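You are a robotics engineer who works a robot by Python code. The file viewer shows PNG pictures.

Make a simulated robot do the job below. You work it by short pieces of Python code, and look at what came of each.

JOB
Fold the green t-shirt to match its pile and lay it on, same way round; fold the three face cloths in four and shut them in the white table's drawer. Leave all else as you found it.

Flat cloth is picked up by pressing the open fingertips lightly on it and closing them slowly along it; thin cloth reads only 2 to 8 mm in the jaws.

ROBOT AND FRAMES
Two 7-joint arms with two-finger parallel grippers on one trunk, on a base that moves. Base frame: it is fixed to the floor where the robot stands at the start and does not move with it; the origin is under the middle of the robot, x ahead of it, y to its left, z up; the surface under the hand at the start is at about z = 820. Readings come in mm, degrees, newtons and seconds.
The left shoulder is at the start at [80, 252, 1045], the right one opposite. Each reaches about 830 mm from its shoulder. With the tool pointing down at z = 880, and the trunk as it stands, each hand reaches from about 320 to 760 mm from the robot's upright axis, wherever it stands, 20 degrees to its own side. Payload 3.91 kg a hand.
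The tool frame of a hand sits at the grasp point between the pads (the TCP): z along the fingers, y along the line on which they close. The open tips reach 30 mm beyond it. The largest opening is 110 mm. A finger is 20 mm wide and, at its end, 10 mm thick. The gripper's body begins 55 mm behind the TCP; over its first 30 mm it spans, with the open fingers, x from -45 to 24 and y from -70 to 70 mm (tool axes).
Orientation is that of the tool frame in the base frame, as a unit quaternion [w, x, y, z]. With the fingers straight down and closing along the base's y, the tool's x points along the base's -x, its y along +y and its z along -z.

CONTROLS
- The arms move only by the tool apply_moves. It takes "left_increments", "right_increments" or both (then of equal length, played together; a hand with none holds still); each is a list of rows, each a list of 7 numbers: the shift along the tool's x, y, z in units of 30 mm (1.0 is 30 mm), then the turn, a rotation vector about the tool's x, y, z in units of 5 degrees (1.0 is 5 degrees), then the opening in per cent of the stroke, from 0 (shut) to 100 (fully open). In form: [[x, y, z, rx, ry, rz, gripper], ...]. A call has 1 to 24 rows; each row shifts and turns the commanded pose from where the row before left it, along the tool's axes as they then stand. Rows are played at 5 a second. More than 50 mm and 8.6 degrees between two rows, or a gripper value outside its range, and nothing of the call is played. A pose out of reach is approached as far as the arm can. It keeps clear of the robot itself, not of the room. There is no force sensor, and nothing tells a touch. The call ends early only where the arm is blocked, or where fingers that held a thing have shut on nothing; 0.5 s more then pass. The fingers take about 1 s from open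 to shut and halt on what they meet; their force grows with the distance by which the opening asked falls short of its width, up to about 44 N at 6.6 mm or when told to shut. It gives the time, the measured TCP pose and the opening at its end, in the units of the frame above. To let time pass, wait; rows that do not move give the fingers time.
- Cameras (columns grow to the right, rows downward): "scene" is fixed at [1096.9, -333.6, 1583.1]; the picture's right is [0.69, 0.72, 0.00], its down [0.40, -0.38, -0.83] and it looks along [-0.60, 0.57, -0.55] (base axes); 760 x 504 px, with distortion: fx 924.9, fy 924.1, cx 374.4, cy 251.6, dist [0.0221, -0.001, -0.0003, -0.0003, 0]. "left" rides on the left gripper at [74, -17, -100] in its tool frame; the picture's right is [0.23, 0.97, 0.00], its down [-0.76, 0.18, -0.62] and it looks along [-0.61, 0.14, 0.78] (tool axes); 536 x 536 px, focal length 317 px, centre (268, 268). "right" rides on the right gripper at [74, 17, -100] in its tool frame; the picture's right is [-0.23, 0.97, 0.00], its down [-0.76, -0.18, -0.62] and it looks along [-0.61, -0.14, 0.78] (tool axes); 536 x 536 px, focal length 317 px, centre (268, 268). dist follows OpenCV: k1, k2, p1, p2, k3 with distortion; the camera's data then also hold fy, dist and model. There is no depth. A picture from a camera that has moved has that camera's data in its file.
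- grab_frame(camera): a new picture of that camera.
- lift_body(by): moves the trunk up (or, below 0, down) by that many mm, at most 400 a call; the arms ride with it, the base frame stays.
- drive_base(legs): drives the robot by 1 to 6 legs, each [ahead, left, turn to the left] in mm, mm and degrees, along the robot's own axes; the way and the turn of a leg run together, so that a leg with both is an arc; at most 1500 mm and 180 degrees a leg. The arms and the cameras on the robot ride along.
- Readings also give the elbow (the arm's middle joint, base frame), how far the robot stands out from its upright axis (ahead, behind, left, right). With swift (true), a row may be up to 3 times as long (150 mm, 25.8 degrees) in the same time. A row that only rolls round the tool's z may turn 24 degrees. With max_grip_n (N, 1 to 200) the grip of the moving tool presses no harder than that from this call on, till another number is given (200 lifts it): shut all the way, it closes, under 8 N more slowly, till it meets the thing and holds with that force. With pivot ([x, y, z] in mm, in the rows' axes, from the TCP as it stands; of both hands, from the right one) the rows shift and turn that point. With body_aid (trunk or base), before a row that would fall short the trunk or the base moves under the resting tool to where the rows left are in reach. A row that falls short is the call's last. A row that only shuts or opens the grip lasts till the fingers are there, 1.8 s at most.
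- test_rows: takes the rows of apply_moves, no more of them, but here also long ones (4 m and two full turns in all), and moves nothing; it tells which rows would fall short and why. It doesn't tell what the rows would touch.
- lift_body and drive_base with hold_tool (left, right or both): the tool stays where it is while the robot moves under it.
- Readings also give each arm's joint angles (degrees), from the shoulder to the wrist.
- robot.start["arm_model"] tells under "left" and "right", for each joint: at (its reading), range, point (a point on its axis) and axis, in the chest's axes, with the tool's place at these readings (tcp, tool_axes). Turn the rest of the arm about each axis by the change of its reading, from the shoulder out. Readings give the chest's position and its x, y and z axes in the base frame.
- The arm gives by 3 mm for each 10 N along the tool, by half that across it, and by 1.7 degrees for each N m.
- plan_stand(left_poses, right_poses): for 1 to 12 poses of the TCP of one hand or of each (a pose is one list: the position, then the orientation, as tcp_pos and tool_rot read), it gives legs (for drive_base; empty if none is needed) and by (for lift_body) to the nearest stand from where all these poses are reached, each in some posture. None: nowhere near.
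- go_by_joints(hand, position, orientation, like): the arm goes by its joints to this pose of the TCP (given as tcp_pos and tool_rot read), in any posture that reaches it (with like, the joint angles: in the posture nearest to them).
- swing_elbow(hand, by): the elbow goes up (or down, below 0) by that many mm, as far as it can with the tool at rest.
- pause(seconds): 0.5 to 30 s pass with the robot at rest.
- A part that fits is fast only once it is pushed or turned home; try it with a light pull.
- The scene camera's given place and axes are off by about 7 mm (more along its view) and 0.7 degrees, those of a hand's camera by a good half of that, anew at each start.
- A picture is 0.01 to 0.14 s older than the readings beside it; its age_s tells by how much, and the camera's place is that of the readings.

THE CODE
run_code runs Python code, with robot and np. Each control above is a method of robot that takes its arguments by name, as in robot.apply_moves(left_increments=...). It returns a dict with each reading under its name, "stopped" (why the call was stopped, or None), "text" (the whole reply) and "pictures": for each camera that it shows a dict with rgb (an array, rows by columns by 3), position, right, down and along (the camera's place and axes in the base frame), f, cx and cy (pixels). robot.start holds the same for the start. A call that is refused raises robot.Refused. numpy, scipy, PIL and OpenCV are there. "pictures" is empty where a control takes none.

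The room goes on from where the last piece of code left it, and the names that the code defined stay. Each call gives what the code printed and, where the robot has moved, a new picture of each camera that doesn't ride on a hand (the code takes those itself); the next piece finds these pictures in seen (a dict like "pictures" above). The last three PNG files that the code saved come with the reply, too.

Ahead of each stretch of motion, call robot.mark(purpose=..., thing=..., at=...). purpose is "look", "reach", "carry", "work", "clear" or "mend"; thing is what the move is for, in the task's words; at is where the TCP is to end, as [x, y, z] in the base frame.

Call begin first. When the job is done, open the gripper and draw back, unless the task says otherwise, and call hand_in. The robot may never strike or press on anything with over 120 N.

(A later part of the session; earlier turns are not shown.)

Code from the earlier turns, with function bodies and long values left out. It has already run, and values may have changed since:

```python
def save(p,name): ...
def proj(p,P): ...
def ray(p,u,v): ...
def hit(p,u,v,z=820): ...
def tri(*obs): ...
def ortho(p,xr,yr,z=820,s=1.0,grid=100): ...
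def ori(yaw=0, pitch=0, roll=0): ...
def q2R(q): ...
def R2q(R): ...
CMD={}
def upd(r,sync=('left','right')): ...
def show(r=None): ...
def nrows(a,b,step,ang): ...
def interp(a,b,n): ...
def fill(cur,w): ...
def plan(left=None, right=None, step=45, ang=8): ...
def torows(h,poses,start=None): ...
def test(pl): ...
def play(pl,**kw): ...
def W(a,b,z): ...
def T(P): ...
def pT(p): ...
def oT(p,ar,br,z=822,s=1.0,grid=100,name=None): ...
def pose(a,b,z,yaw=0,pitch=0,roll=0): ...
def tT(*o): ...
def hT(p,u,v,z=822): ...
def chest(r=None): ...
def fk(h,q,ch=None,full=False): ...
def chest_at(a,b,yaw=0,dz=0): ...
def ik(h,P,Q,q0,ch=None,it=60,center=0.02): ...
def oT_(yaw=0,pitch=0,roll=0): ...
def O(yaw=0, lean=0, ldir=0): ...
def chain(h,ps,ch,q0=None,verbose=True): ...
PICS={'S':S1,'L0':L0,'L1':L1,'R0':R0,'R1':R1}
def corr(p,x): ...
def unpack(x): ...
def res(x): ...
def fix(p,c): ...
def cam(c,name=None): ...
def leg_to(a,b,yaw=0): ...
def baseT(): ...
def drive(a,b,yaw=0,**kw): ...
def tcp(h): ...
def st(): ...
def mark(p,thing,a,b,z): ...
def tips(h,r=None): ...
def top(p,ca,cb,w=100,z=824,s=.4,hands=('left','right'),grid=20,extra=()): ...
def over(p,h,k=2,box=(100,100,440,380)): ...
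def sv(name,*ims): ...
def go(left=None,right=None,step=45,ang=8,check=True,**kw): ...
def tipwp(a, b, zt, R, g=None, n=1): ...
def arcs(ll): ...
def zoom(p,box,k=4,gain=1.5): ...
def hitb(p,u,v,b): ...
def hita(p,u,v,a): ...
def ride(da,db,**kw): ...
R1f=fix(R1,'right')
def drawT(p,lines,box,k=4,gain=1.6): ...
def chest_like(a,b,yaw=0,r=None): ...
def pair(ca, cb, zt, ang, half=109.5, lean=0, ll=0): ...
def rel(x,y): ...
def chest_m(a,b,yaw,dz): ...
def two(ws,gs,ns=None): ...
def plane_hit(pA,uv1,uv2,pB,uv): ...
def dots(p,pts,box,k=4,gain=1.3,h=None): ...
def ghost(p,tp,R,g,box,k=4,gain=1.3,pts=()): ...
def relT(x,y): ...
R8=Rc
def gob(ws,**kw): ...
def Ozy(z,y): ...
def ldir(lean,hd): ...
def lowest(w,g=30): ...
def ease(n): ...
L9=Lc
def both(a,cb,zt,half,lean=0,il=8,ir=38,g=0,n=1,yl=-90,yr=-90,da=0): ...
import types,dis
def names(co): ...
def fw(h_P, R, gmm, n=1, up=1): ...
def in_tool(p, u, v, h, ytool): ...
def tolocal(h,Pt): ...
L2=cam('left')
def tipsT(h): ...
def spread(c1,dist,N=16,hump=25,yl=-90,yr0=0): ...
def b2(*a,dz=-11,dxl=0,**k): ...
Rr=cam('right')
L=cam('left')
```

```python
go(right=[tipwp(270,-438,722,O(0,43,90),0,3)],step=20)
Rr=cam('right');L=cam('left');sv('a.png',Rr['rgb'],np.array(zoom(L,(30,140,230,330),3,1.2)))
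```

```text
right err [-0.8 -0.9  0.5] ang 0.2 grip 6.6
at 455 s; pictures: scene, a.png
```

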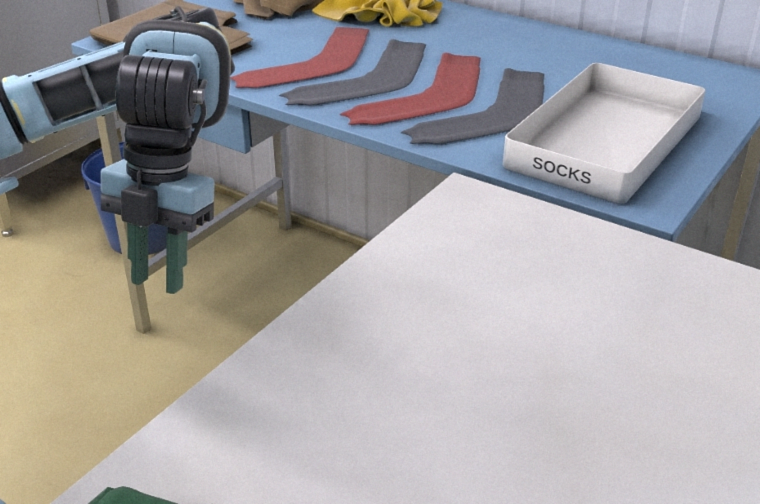

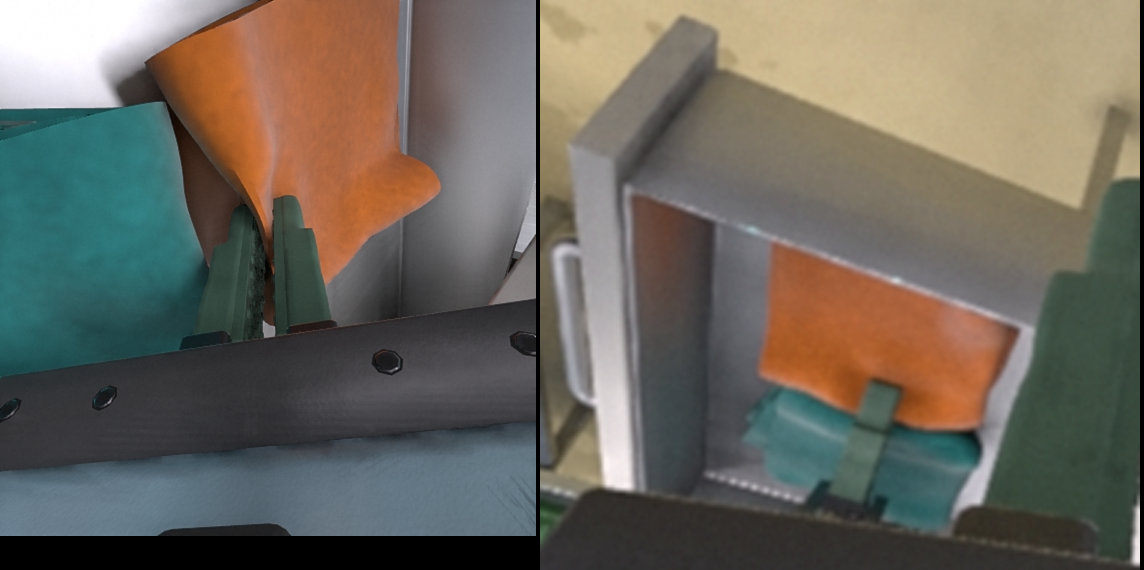

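```python
mark('clear','orange face cloth',262,-430,900)
go(right=[tipwp(270,-440,725,O(0,43,90),17,3),tipwp(270,-462,742,O(0,40,90),20,3),tipwp(268,-468,785,O(0,30,90),22,2),tipwp(258,-425,860,O(0,16,90),22)],step=35)
st()
Rr=cam('right');L=cam('left');sv('a.png',Rr['rgb'],np.array(zoom(L,(30,140,230,330),3,1.2)));sv('b.png',np.array(top(Rr,270,-430,170,712,0.4)))
```

```text
right err [ 0.  -1.5  0.8] ang 0.3 grip 25.2
left [ 340.9   -9.3 1005. ] grip 33.3 J [145.0, 58.0, -89.0, 112.0, 113.0, -92.0, -19.0] elb [ 149.  265. 1113.]
right [ 257.7 -434.7  889.6] grip 25.2 J [123.0, 58.0, -82.0, 133.0, -81.0, 80.0, -106.0] elb [ 145. -772. 1040.]
base (array([-129.6, -251. ]), -1.2) t 457.3 trunk [-301.0, 214.0]
at 457 s; pictures: scene, a.png, b.png
```

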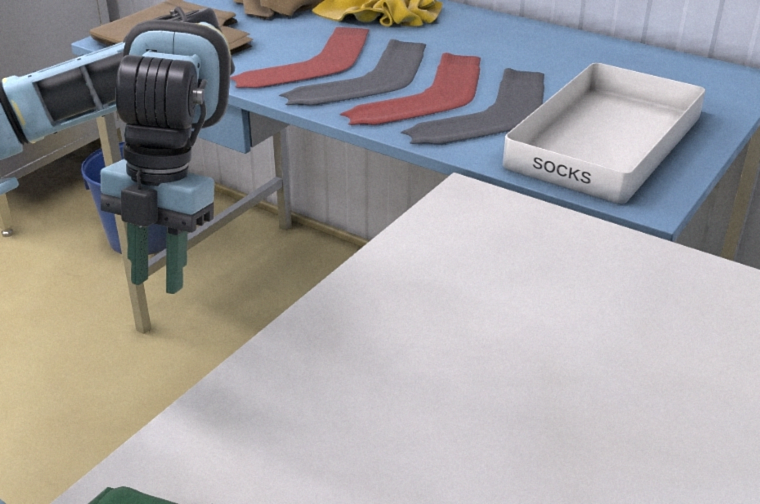

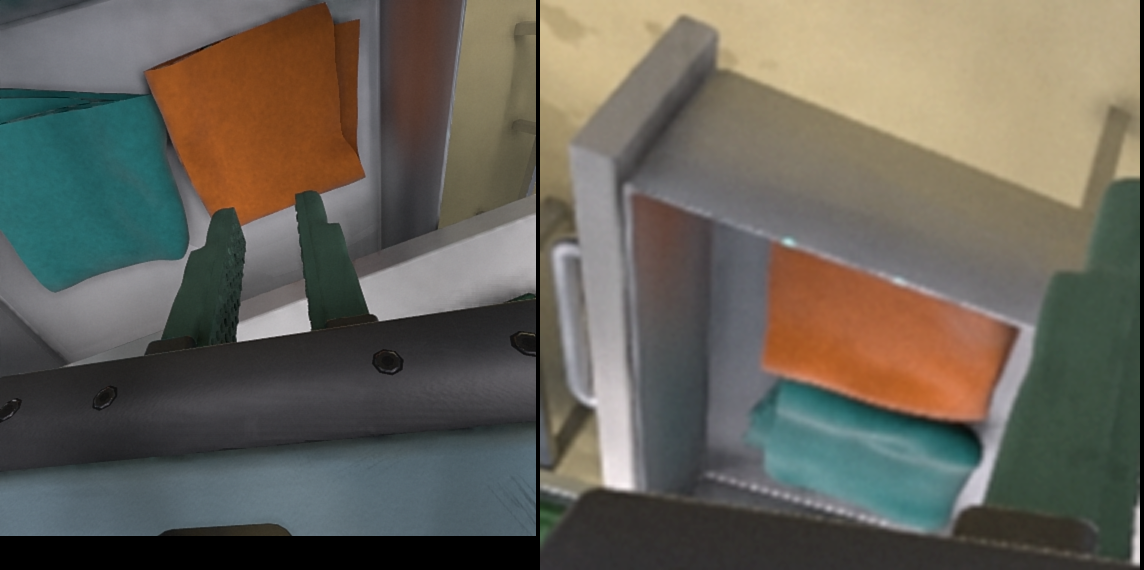

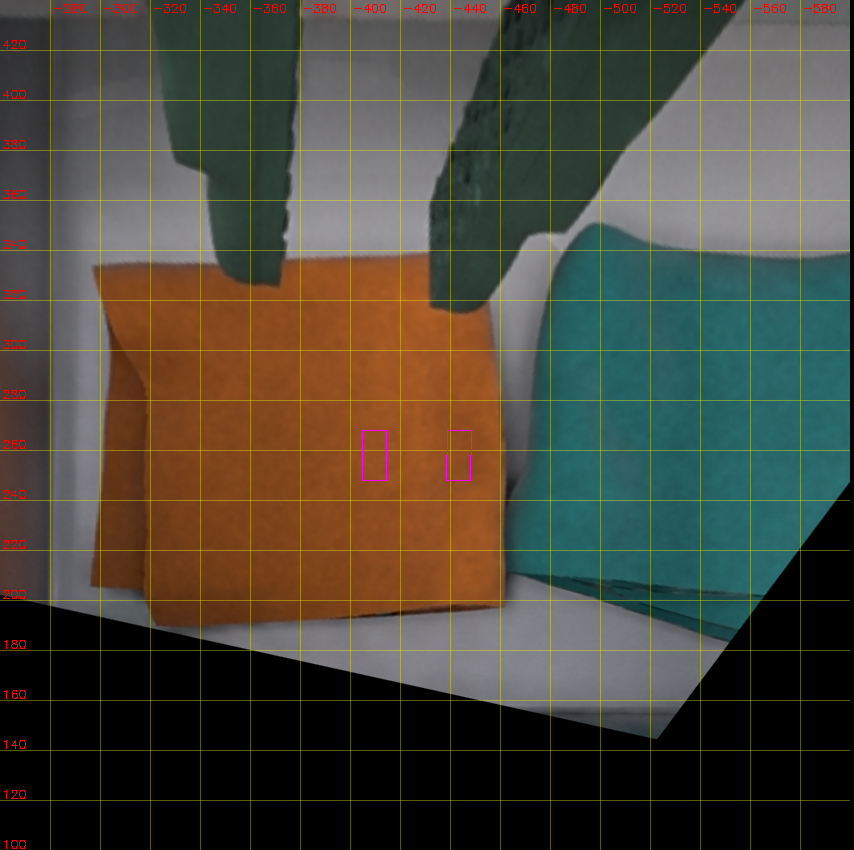

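```python
mark('reach','pink face cloth',800,-240,1020)
go(right=[(W(290,-440,985),O(-8,12,60),35),(W(440,-470,1040),O(-20,12,0),42)],step=42)
drive(-20,-5,0)
drive(215,0,0)
st()
Rr=cam('right');L=cam('left');sv('a.png',Rr['rgb'],L['rgb']);sv('b.png',np.array(top(Rr,870,-265,160,824,0.4)),np.array(top(R1f,870,-265,160,824,0.4)))
```

```text
right err [-1.4 -1.4  1.1] ang 0.2 grip 46.2
drive stopped None base (array([-23.9, -13.2]), 0.2)
drive stopped None base (array([216.2,   2.3]), 0.1)
left [ 679.2  252.7 1004.6] grip 33.3 J [145.0, 58.0, -89.0, 112.0, 113.0, -92.0, -19.0] elb [ 482.  522. 1113.]
right [ 784.9 -207.7 1040.3] grip 46.2 J [140.0, 39.0, -82.0, 91.0, -86.0, 101.0, -108.0] elb [ 559. -433. 1125.]
base (array([216.2,   2.3]), 0.1) t 464.2 trunk [-301.0, 213.0]
at 464 s; pictures: scene, a.png, b.png
```

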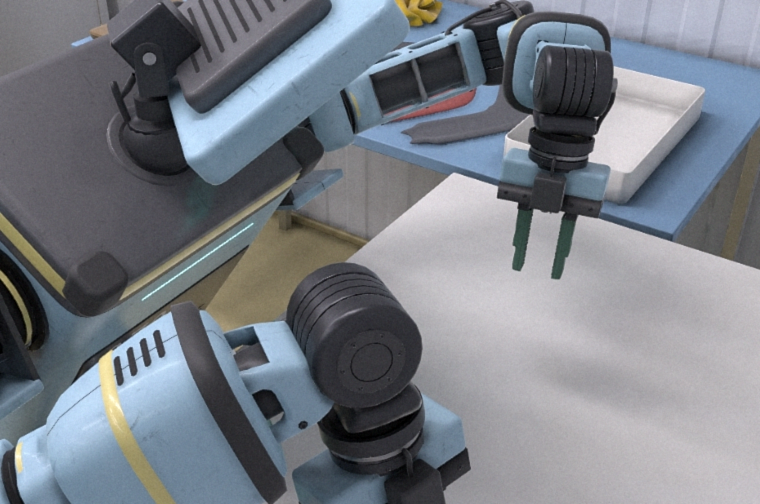

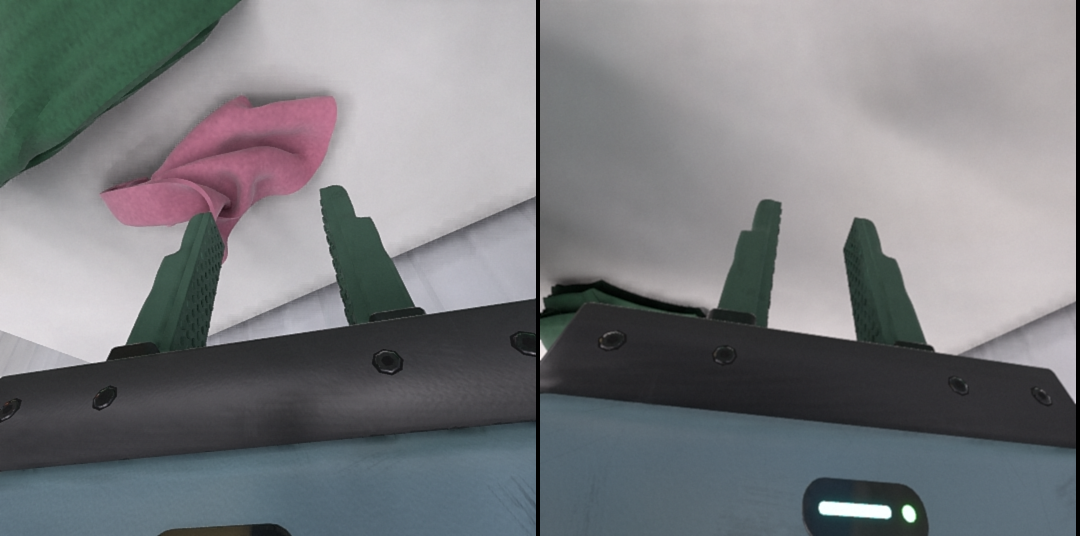

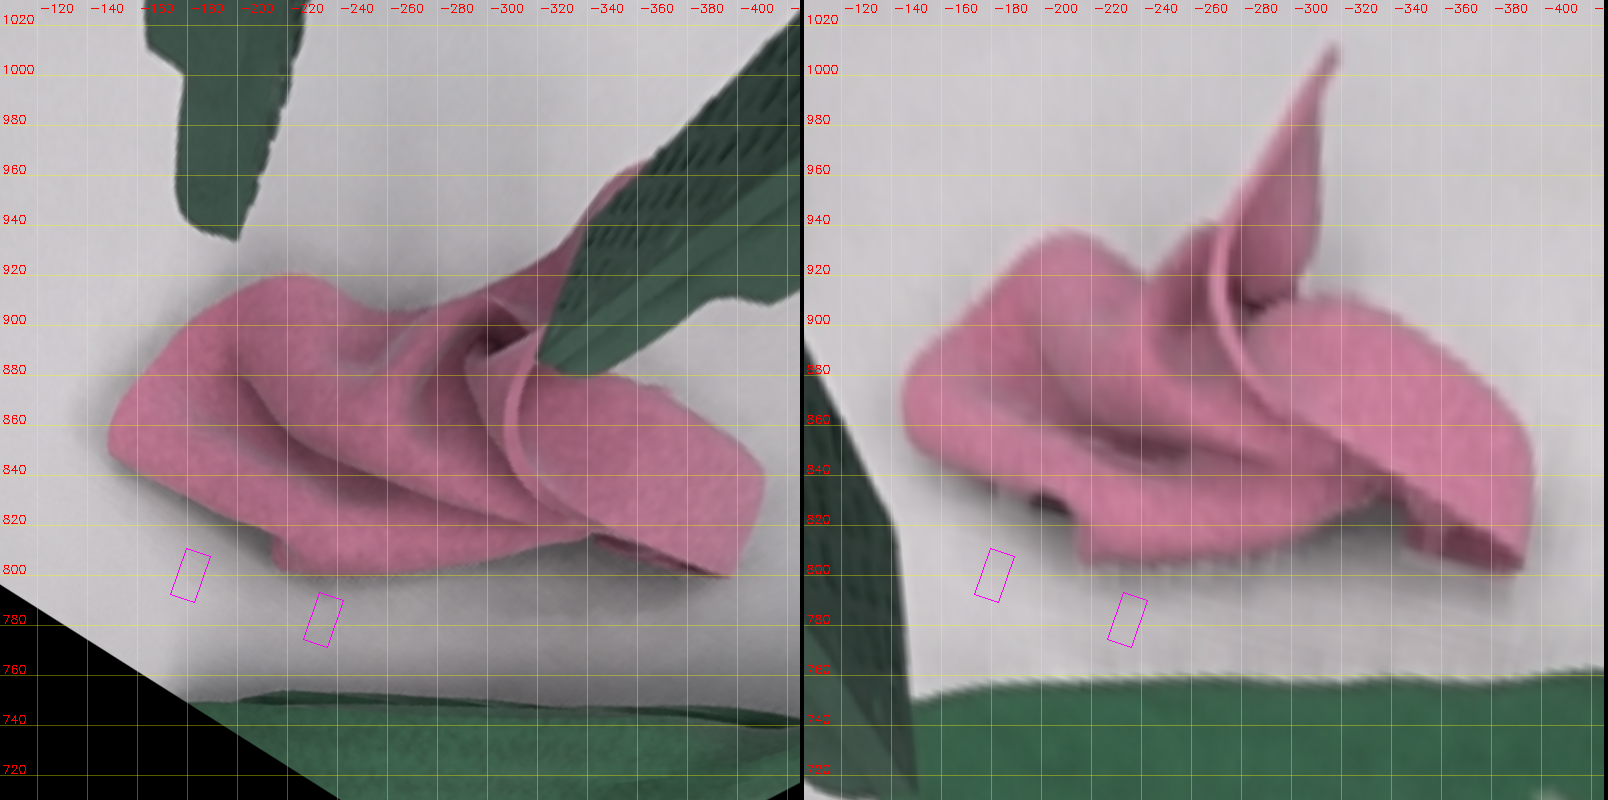

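```python
RP1=Rr
def proj(p,Pt):
    d=W(*Pt)-np.array(p['position']);z=d@np.array(p['along'])
    return (p['cx']+p['f']*(d@np.array(p['right']))/z,p['cy']+p['f']*(d@np.array(p['down']))/z,z)
cands={}
for k_,v_ in list(globals().items()):
    if isinstance(v_,dict) and 'rgb' in v_ and 'position' in v_:
        u,v,z=proj(v_,(900,-290,870))
        H,Wd=v_['rgb'].shape[:2]
        if z>0 and 0<u<Wd and 0<v<(300 if Wd<600 else H): cands[k_]=(u,v,z);print(k_,np.round(T(v_['position'])),round(u),round(v),round(z))
print(len(PICS),list(PICS.keys())[:10])
```

```text
R1 [ 316. -334. 1312.] 332 267 719
L2 [620. 394. 960.] 477 108 573
R1f [ 319. -333. 1309.] 332 267 715
L8 [750. 399. 996.] 439 12 514
R8 [ 596.  258. 1399.] 159 278 775
L9 [637. 429. 943.] 338 32 608
Rr [ 704. -168. 1122.] 240 234 339
RP1 [ 704. -168. 1122.] 240 234 339
5 ['S', 'L0', 'L1', 'R0', 'R1']
at 464 s; pictures: none, as the robot has not moved
```

```python
sv('a.png',np.array(zoom(L2,(430,60,536,166),7,1.3)),np.array(zoom(L9,(290,0,396,106),7,1.3)))
sv('b.png',np.array(zoom(R1f,(280,215,390,325),7,1.2)),np.array(zoom(R8,(105,225,215,335),7,1.2)))
sv('c.png',np.array(zoom(RP1,(90,80,350,290),4,1.2)))
```

```text
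at 464 s; pictures: a.png, b.png, c.png
```

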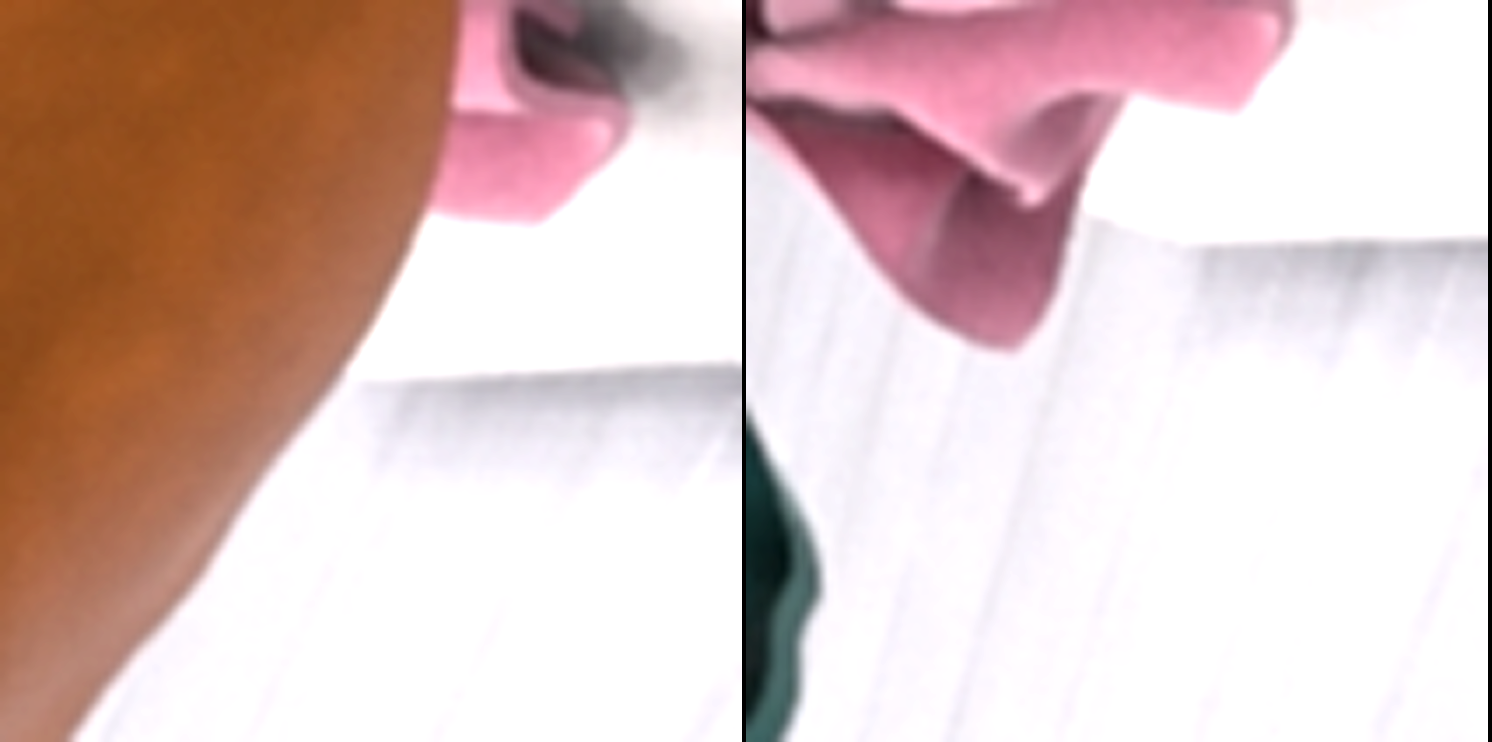

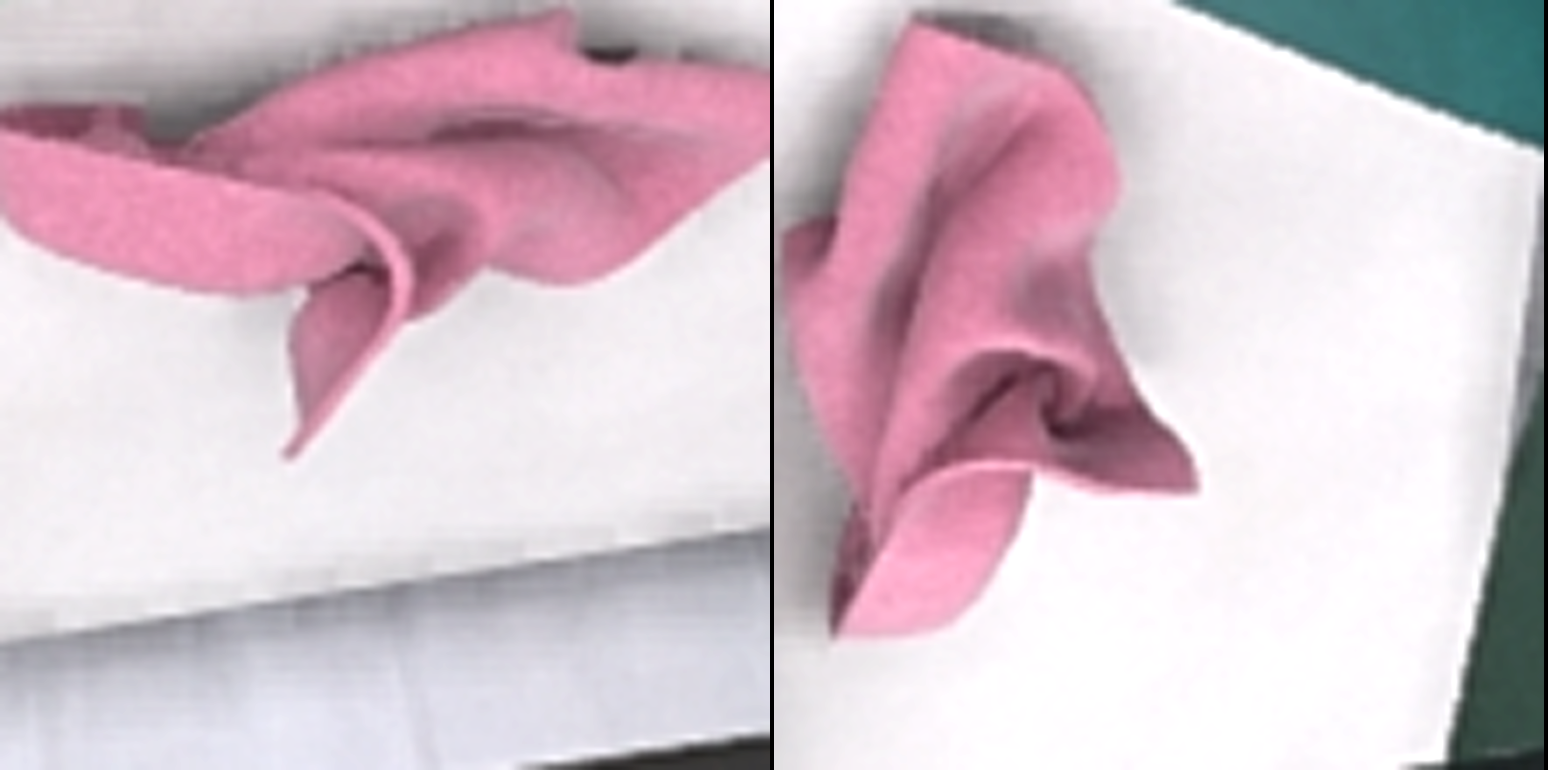

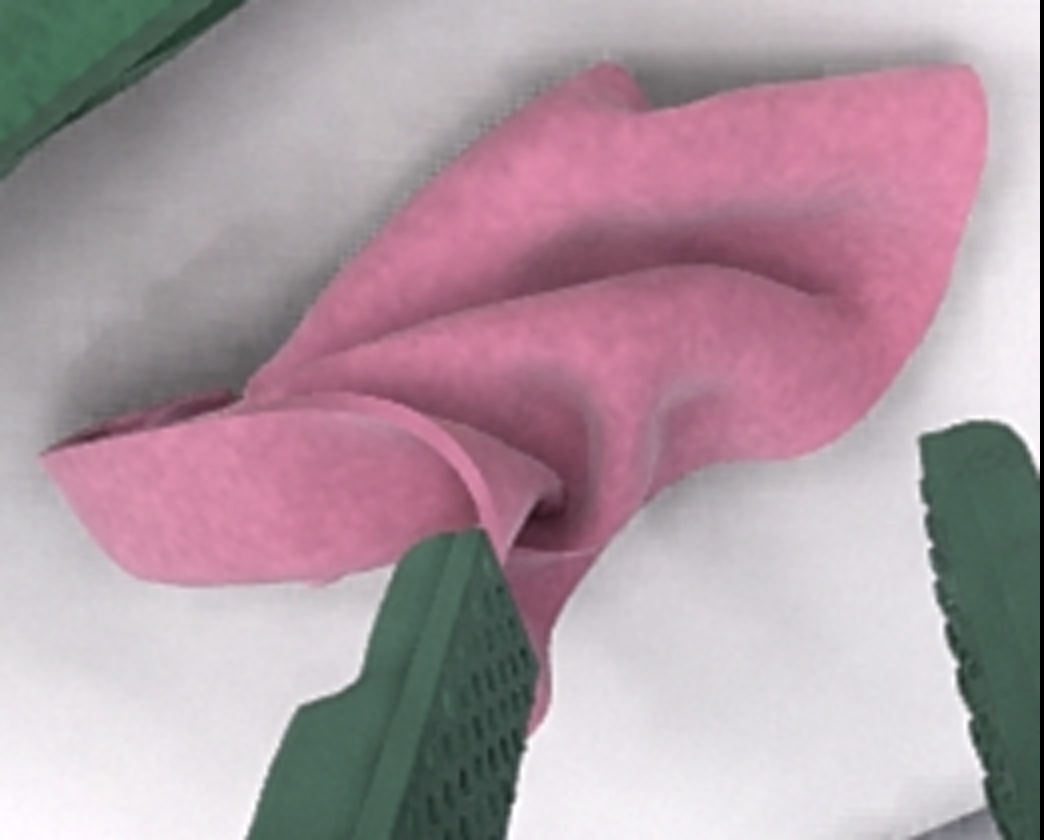

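```python
a1=(R1f,280+288/7,215+460/7);a2=(R8,105+(1198-774)/7,225+491/7);a3=(L9,290+(1018-746)/7,351/7)
print(tT(a1,a2,a3),tT(a1,a2),tT(a1,a3),tT(a2,a3))
def ray(p,u,v):
    A=np.array(hT(p,u,v,1000.));B=np.array(hT(p,u,v,600.));C=T(p['position']);d=B-A;d/=np.linalg.norm(d)
    return C,d
def curve3(pa,ptsa,pb,ptsb):
    out=[]
    for (u,v) in ptsa:
        best=None
        for i in range(len(ptsb)-1):
            for t in np.linspace(0,1,21):
                q=np.array(ptsb[i])*(1-t)+np.array(ptsb[i+1])*t
                X,e=tT((pa,u,v),(pb,*q))
                if best is None or e.sum()<best[0]: best=(e.sum(),X)
        out.append(best)
    return out
f1=lambda x,y:(280+x/7,215+y/7);f8=lambda x,y:(105+(x-774)/7,225+y/7);f9=lambda x,y:(290+(x-746)/7,y/7)
rim9=[f9(1018,351),f9(950,335),f9(890,285),f9(830,190),f9(760,110)]
for e_,X in curve3(R1f,[f1(320,420),f1(370,350),f1(402,290),f1(380,230),f1(320,195)],L9,rim9): print('rim',X,round(e_,1))
out9=[f9(1018,351),f9(1055,300),f9(1080,190),f9(1125,100)]
for e_,X in curve3(R8,[f8(1190,455),f8(1160,415),f8(1125,365)],L9,out9): print('out',X,round(e_,1))
for e_,X in curve3(R8,[f8(1150,492),f8(1090,483),f8(1030,466),f8(960,468)],L9,rim9): print('rim8',X,round(e_,1))
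```

```text
(array([ 900.3, -319.8,  900.8]), array([2.1, 2.4, 2. ])) (array([ 897.4, -318.7,  904. ]), array([1., 1.])) (array([ 902.1, -319.2,  900.2]), array([1.4, 1.4])) (array([ 901.3, -323.7,  898.5]), array([1.5, 1.5]))
Traceback (most recent call last):
  File "code8", line 4, in hT
    def hT(p,u,v,z=822): return T(hit(p,u,v,z)).round(1)
                                  ~~~^^^^^^^^^
  File "code2", line 20, in hit
    d=ray(p,u,v); return p['position']+d*(z-p['position'][2])/d[2]
  File "code181", line 4, in ray
    A=np.array(hT(p,u,v,1000.));B=np.array(hT(p,u,v,600.));C=T(p['position']);d=B-A;d/=np.linalg.norm(d)
               ~~^^^^^^^^^^^^^
  File "code8", line 4, in hT
    def hT(p,u,v,z=822): return T(hit(p,u,v,z)).round(1)
                                  ~~~^^^^^^^^^
RecursionError: maximum recursion depth exceeded
at 464 s; pictures: none, as the robot has not moved
```

```python
import gc,linecache
old=[o for o in gc.get_objects() if isinstance(o,types.FunctionType) and o.__name__ in('ray','proj')]
print([(o.__name__,o.__code__.co_filename) for o in old])
for k_,v_ in list(globals().items()):
    if isinstance(v_,types.FunctionType) and v_.__code__.co_filename.startswith('code'):
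        nm_=set()
        def nn(co):
            nm_.update(co.co_names)
            for c in co.co_consts:
                if isinstance(c,types.CodeType): nn(c)
        nn(v_.__code__)
        u_=[x for x in ('ray','proj') if x in nm_]
        if u_: print(k_,v_.__code__.co_filename,u_)
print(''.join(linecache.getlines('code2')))
```

```text
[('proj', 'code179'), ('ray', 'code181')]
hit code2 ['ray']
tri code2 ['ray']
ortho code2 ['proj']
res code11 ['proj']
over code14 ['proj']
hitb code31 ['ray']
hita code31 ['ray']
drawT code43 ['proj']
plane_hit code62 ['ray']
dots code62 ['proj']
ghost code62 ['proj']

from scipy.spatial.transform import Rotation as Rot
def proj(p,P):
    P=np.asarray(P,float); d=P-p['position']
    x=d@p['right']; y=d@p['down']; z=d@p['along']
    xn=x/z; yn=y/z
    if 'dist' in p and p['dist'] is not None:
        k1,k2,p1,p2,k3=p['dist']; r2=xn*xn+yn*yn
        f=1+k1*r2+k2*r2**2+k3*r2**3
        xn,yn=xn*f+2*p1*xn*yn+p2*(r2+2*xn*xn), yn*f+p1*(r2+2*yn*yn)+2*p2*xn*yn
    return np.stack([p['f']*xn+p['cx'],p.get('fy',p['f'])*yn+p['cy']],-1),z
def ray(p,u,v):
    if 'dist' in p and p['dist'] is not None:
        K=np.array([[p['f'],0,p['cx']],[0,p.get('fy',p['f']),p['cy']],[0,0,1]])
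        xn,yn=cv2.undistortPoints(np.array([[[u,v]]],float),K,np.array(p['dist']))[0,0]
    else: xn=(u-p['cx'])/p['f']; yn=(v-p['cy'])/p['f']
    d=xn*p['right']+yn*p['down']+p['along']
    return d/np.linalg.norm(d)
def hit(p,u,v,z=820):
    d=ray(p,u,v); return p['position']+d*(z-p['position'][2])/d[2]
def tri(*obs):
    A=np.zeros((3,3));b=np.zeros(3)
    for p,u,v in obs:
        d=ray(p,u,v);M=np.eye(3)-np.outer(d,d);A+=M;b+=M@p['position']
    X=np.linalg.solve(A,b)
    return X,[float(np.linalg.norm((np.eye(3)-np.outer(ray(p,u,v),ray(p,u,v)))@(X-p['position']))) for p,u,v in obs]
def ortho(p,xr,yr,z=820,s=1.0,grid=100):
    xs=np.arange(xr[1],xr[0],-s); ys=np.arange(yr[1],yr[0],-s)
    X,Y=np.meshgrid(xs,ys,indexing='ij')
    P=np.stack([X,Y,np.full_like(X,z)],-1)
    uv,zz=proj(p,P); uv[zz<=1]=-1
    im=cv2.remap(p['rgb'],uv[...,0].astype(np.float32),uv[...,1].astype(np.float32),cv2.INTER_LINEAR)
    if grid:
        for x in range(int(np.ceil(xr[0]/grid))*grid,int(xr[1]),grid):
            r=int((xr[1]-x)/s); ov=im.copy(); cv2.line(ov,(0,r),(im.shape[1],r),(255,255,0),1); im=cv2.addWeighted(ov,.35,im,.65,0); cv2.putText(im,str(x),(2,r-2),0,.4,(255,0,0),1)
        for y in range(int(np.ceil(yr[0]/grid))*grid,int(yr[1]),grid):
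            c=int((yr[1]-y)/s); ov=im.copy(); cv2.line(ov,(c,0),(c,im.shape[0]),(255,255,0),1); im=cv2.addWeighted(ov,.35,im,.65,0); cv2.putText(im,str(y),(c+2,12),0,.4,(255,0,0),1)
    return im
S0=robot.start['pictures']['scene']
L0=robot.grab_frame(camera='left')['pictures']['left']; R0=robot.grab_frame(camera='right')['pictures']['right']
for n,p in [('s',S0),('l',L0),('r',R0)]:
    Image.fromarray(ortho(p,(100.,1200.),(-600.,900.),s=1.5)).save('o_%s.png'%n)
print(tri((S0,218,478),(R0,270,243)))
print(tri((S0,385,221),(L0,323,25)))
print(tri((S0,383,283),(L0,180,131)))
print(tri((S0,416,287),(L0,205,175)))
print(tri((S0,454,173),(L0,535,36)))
at 464 s; pictures: none, as the robot has not moved
```

```python
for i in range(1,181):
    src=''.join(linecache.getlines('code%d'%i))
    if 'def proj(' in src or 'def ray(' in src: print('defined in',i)
src=''.join(linecache.getlines('code2'))
exec(src[src.index('def proj'):src.index('def hit')],globals())
rim9=[f9(1018,351),f9(950,335),f9(890,285),f9(830,190),f9(760,110)]
for e_,X in curve3(R1f,[f1(320,420),f1(370,350),f1(402,290),f1(380,230),f1(320,195)],L9,rim9): print('rim',X,round(e_,1))
out9=[f9(1018,351),f9(1055,300),f9(1080,190),f9(1125,100)]
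for e_,X in curve3(R8,[f8(1190,455),f8(1160,415),f8(1125,365)],L9,out9): print('out',X,round(e_,1))
rim8=[f8(1198,491),f8(1150,492),f8(1090,483),f8(1030,466),f8(960,468),f8(900,495)]
for e_,X in curve3(R1f,[f1(320,420),f1(370,350),f1(402,290),f1(380,230),f1(320,195)],R8,rim8): print('rim8',X,round(e_,1))
out8=[f8(1198,491),f8(1190,455),f8(1160,415),f8(1125,365),f8(1095,290)]
for e_,X in curve3(R1f,[f1(300,420),f1(296,380),f1(290,340),f1(305,295)],R8,out8): print('out8',X,round(e_,1))
```

```text
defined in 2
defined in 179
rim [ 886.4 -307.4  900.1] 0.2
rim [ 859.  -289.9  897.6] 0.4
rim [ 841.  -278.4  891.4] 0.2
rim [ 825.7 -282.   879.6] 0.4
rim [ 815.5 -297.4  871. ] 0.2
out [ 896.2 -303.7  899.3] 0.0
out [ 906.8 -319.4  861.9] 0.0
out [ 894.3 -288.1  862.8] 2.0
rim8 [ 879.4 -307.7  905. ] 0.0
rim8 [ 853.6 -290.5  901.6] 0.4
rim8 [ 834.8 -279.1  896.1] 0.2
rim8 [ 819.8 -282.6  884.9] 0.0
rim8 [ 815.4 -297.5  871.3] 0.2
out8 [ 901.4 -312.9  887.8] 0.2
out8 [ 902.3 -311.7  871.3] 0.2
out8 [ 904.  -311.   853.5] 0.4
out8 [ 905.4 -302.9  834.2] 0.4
at 464 s; pictures: none, as the robot has not moved
```

```python
mark('reach','pink face cloth',894,-313,912)
Rk=O(-33,6,147)
go(right=[tipwp(860,-280,985,O(-30,4,60),34),tipwp(897,-315,935,Rk,30,3)],step=35)
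st()
Rr=cam('right');RP2=Rr
sv('a.png',Rr['rgb'],np.array(dots(Rr,[(900,-319,902),(883,-307.5,902),(856,-290,900),(902,-312,871)],(150,50,400,330),3)))
```

```text
right err [-0.5  0.1  0.5] ang 0.1 grip 34.2
left [ 679.2  252.7 1004.9] grip 33.3 J [145.0, 58.0, -89.0, 112.0, 113.0, -92.0, -19.0] elb [ 482.  522. 1113.]
right [ 899.1 -316.5  965.3] grip 34.2 J [133.0, 19.0, -87.0, 25.0, -88.0, 106.0, -140.0] elb [ 613. -330. 1097.]
base (array([216.6,   2.4]), 0.1) t 466.0 trunk [-301.0, 213.0]
at 466 s; pictures: scene, a.png
```

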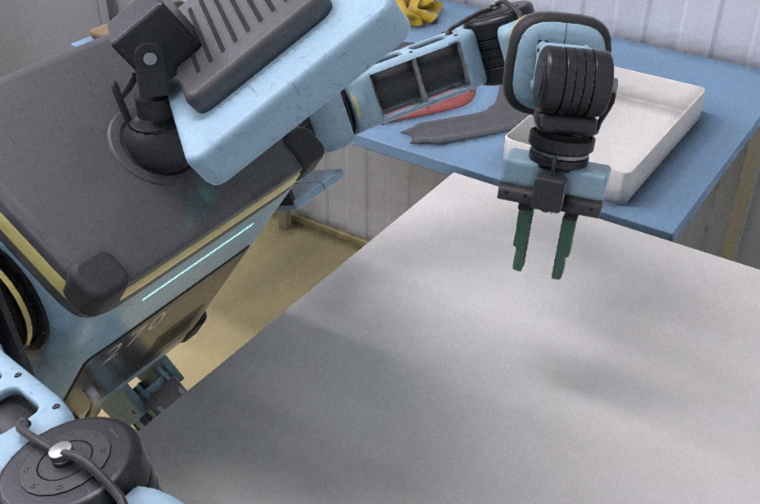

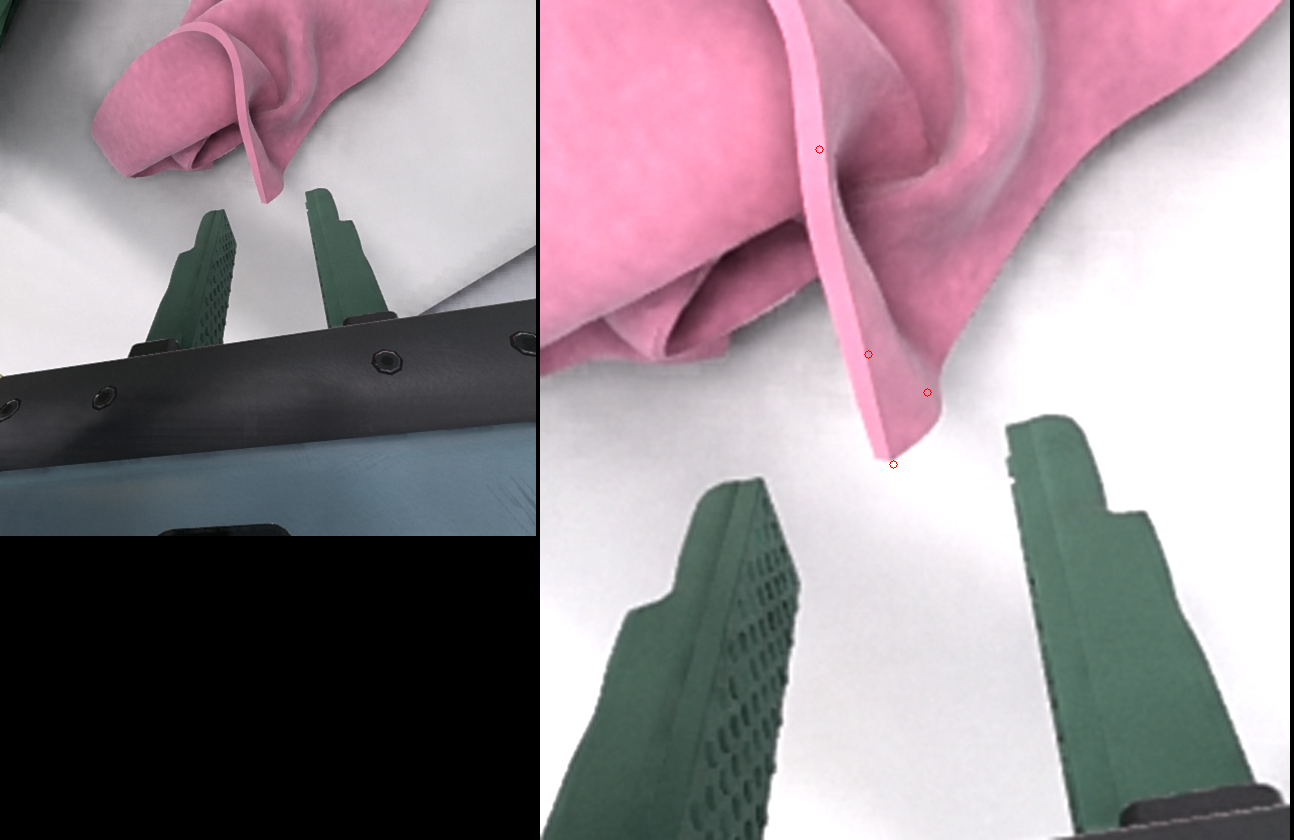

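```python
c=hT(Rr,264.5,203,902);print(c,tT((Rr,264.5,203),a3,a2),tolocal('right',c))
cl=tolocal('right',c);P,Rm=CMD['right']
off=np.array([cl[0]+5.5,cl[1]+2,cl[2]+21-30]);print(off)
go(right=[(P+Rm@off,Rm,28,4),(P+Rm@off,Rm,0,4)],step=20)
st()
Rr=cam('right');sv('a.png',np.array(zoom(Rr,(120,30,420,330),3,1.1)))
```

```text
[ 898.4 -319.6  902. ] (array([ 899.9, -320.9,  899.3]), array([1. , 1.9, 1.7])) [-7.1 -3.1 62.4]
[-1.6 -1.1 53.4]
right err [-0.6 -0.2  0.3] ang 0.3 grip 2.7
left [ 679.2  252.7 1004.9] grip 33.3 J [145.0, 58.0, -89.0, 112.0, 113.0, -92.0, -19.0] elb [ 482.  522. 1113.]
right [ 895.  -315.5  911.9] grip 2.7 J [128.0, 25.0, -87.0, 38.0, -87.0, 101.0, -134.0] elb [ 607. -363. 1067.]
base (array([216.5,   2.3]), 0.1) t 468.3 trunk [-301.0, 213.0]
at 468 s; pictures: scene, a.png
```

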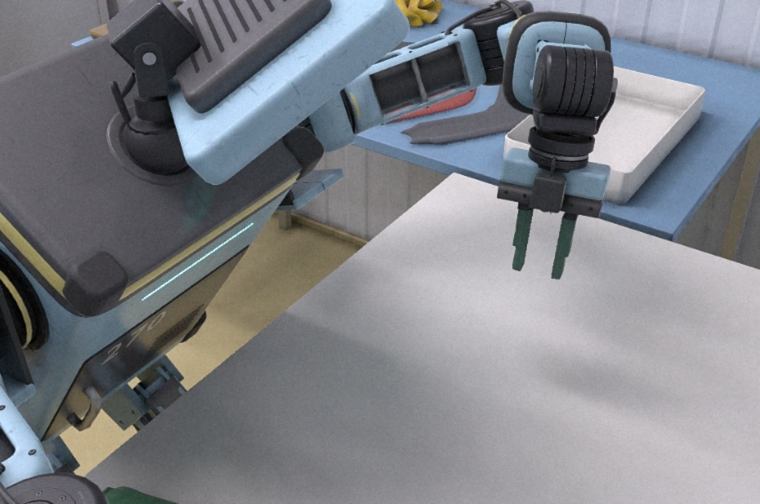

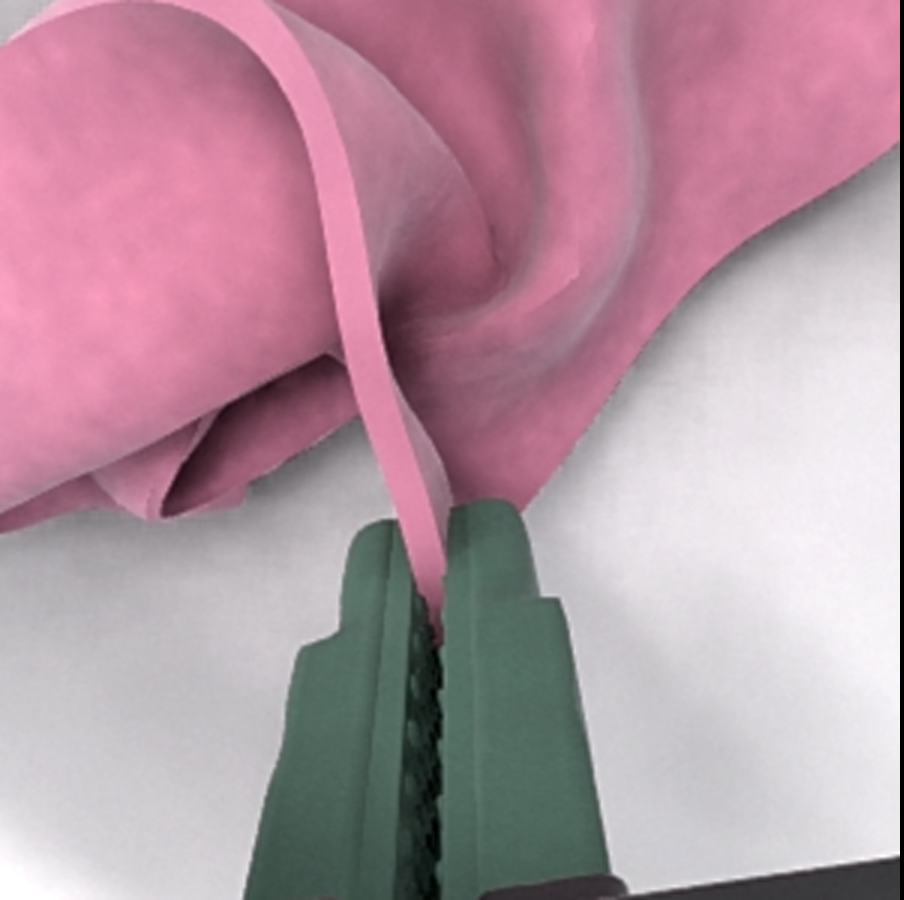

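```python
mark('carry','pink face cloth',700,140,1260)
w=[tipwp(885,-305,940,O(-30,3,100),0,3),tipwp(875,-280,1030,O(-22,18,15),0),tipwp(860,-235,1140,O(-10,36,20),0),tipwp(842,-185,1225,O(-2,47,22),0,4),tipwp(838,-172,1243,O(0,49,22),0,3)]
go(right=w,step=30)
st()
Rr=cam('right');L=cam('left');sv('a.png',Rr['rgb'],L['rgb'])
```

```text
right err [-0.4 -0.7  0.5] ang 0.2 grip 2.7
left [ 679.1  252.6 1004.9] grip 33.3 J [145.0, 58.0, -89.0, 112.0, 113.0, -92.0, -19.0] elb [ 482.  522. 1113.]
right [ 816.5 -181.1 1263.2] grip 2.7 J [154.0, 36.0, -71.0, 82.0, -93.0, 85.0, -130.0] elb [ 537. -421. 1190.]
base (array([216.5,   2.3]), 0.1) t 472.4 trunk [-301.0, 213.0]
at 474 s; pictures: scene, a.png
```

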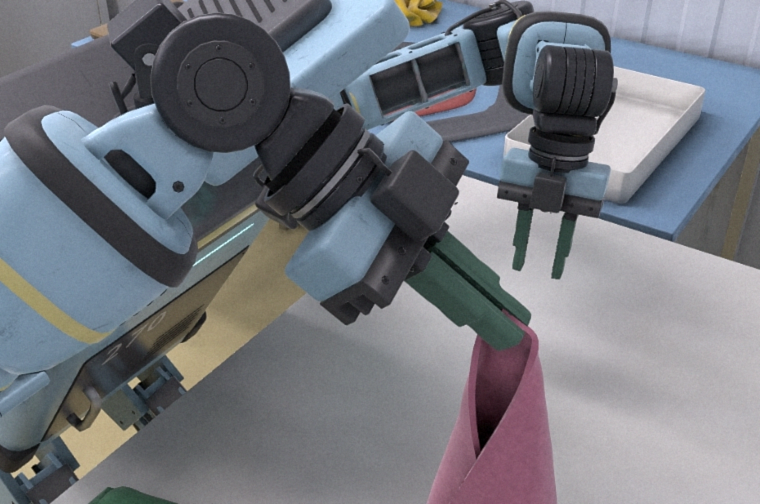

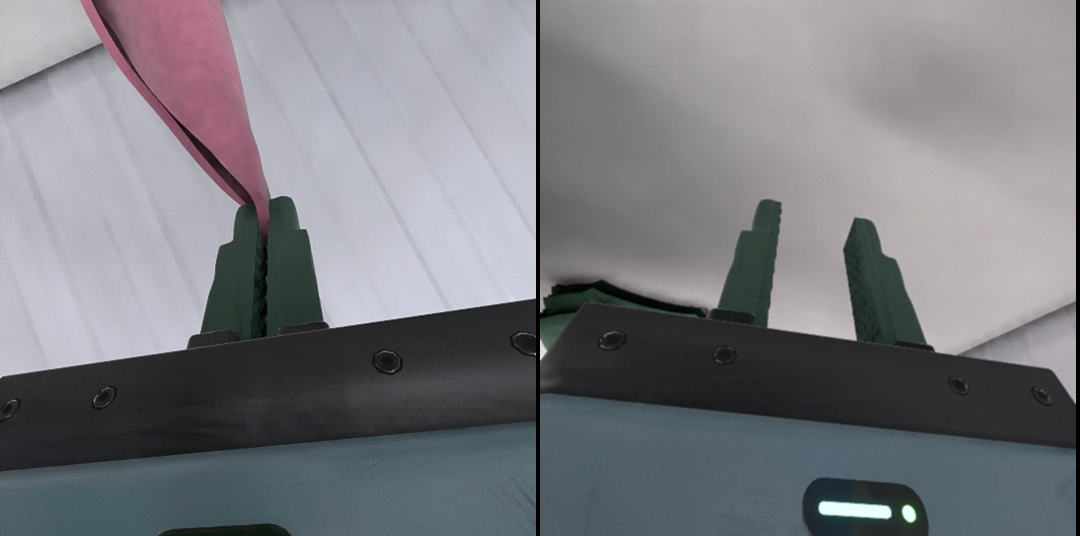

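```python
drive(108,321,0)
mark('reach','pink face cloth',690,385,1020)
go(left=[(W(660,480,1015),O(-88,45,-92),29),(W(715,410,1020),O(-97,72,-97),27)],step=40)
st()
S=cam('scene');Rr=cam('right');L=cam('left');sv('a.png',Rr['rgb'],L['rgb'])
```

```text
drive stopped None base (array([104.3, 322.9]), 0.2)
left err [ 0.1 -1.2 -0.3] ang 0.2 grip 30.3
left [ 714.8  408.8 1019.7] grip 30.3 J [115.0, 33.0, -68.0, 71.0, 141.0, -69.0, -66.0] elb [ 475.  736. 1009.]
right [ 706.5  139.8 1262.9] grip 2.7 J [154.0, 36.0, -71.0, 82.0, -93.0, 85.0, -130.0] elb [ 427. -101. 1190.]
base (array([104.3, 323. ]), 0.2) t 481.8 trunk [-301.0, 214.0]
at 483 s; pictures: scene, a.png
```

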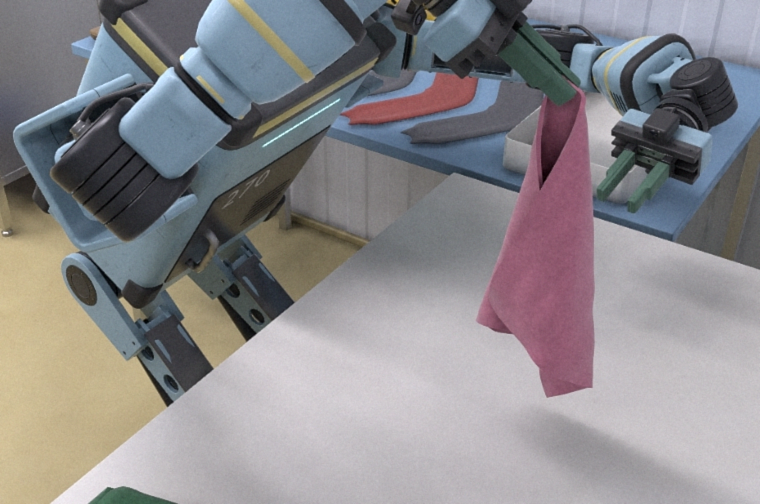

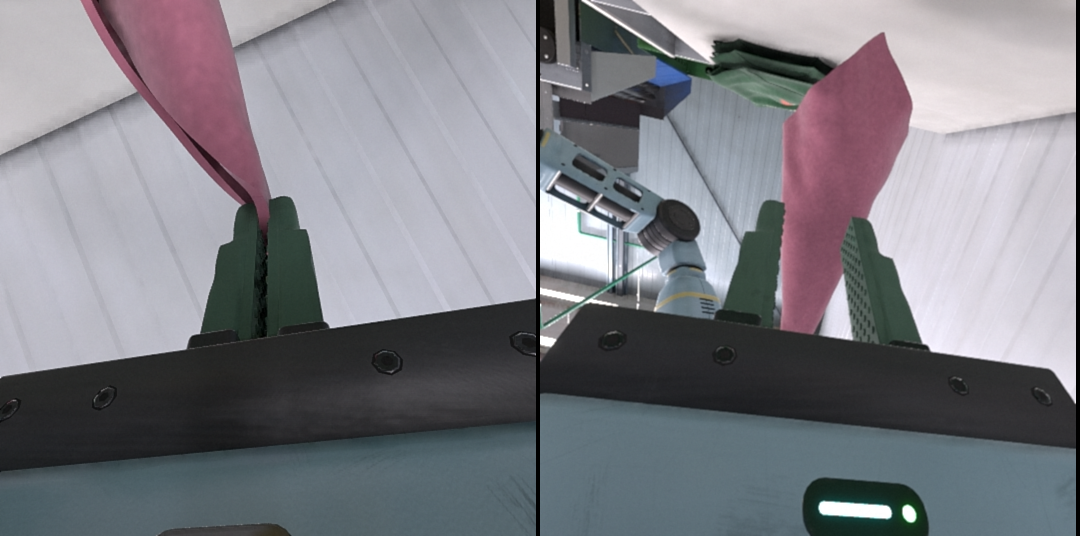

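```python
S=cam('scene');Rr=cam('right');L=cam('left')
sv('a.png',np.array(zoom(S,(460,70,620,410),3,1.5)),np.array(zoom(L,(220,20,400,340),3,1.6)))
print(tT((S,477,320),(L,244,125)))
print('bottom',tT((S,547,397),(L,344,33)),tT((S,592,387),(L,344,33)))
print(tipsT('right'))
```

```text
(array([656.1, 150.8, 956.6]), array([2., 2.]))
bottom (array([736. , 180.9, 862.9]), array([2.1, 2.1])) (array([753. , 216.8, 870.6]), array([18.1, 18.1]))
[ 727.38851626  148.56362048 1243.42561266]
at 483 s; pictures: a.png
```

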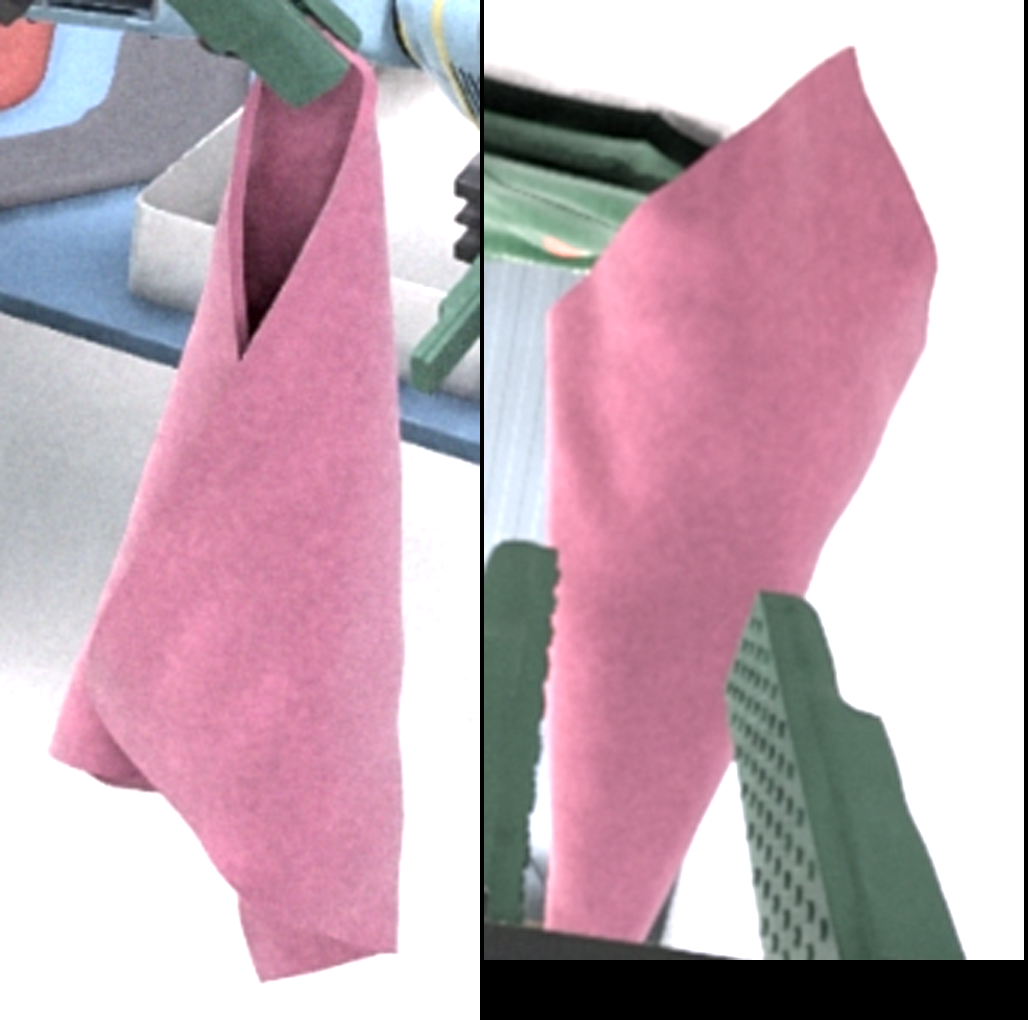

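```python
ch_=chest()
for yw,ln,ld,z in ((0,45,-30,1235),(0,40,-40,1230),(10,42,-30,1230),(20,40,-25,1230),(0,50,-40,1230),(0,30,-15,1225)):
    print(yw,ln,ld,z,end=' ');chain('right',[tipwp(715,120,z,O(yw,ln,ld))[:2]],ch_)
    Rm=O(yw,ln,ld);print('   gravity in tool',np.round(Rm.T@np.array([0,0,-1.]),2))
```

```text
0 45 -30 1235 right [ 697.  131. 1256.] [ 163.   23.  -87.   75. -105.  108. -138.] 0.0 0.0 elb [ 428.  -28. 1244.]
   gravity in tool [0.61 0.35 0.71]
0 40 -40 1230 right [ 700.  132. 1253.] [ 165.   17.  -91.   65. -101.  112. -143.] 0.0 0.0 elb [ 431.    3. 1254.]
   gravity in tool [0.49 0.41 0.77]
10 42 -30 1230 right [ 698.  130. 1252.] [ 163.   22.  -88.   73. -102.  109. -148.] 0.0 0.0 elb [ 429.  -26. 1245.]
   gravity in tool [0.51 0.43 0.74]
20 40 -25 1230 right [ 698.  128. 1253.] [ 163.   24.  -86.   73. -100.  107. -158.] 0.0 0.0 elb [ 429.  -34. 1241.]
   gravity in tool [0.45 0.45 0.77]
0 50 -40 1230 right [ 697.  135. 1249.] [ 165.   19.  -93.   75. -107.  111. -138.] 0.0 0.0 elb [ 429.   -9. 1252.]
   gravity in tool [0.59 0.49 0.64]
0 30 -15 1225 right [ 701.  124. 1251.] [ 161.   23.  -82.   65.  -94.  108. -141.] 0.0 0.0 elb [ 434.  -31. 1235.]
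   gravity in tool [0.48 0.13 0.87]
at 483 s; pictures: none, as the robot has not moved
```

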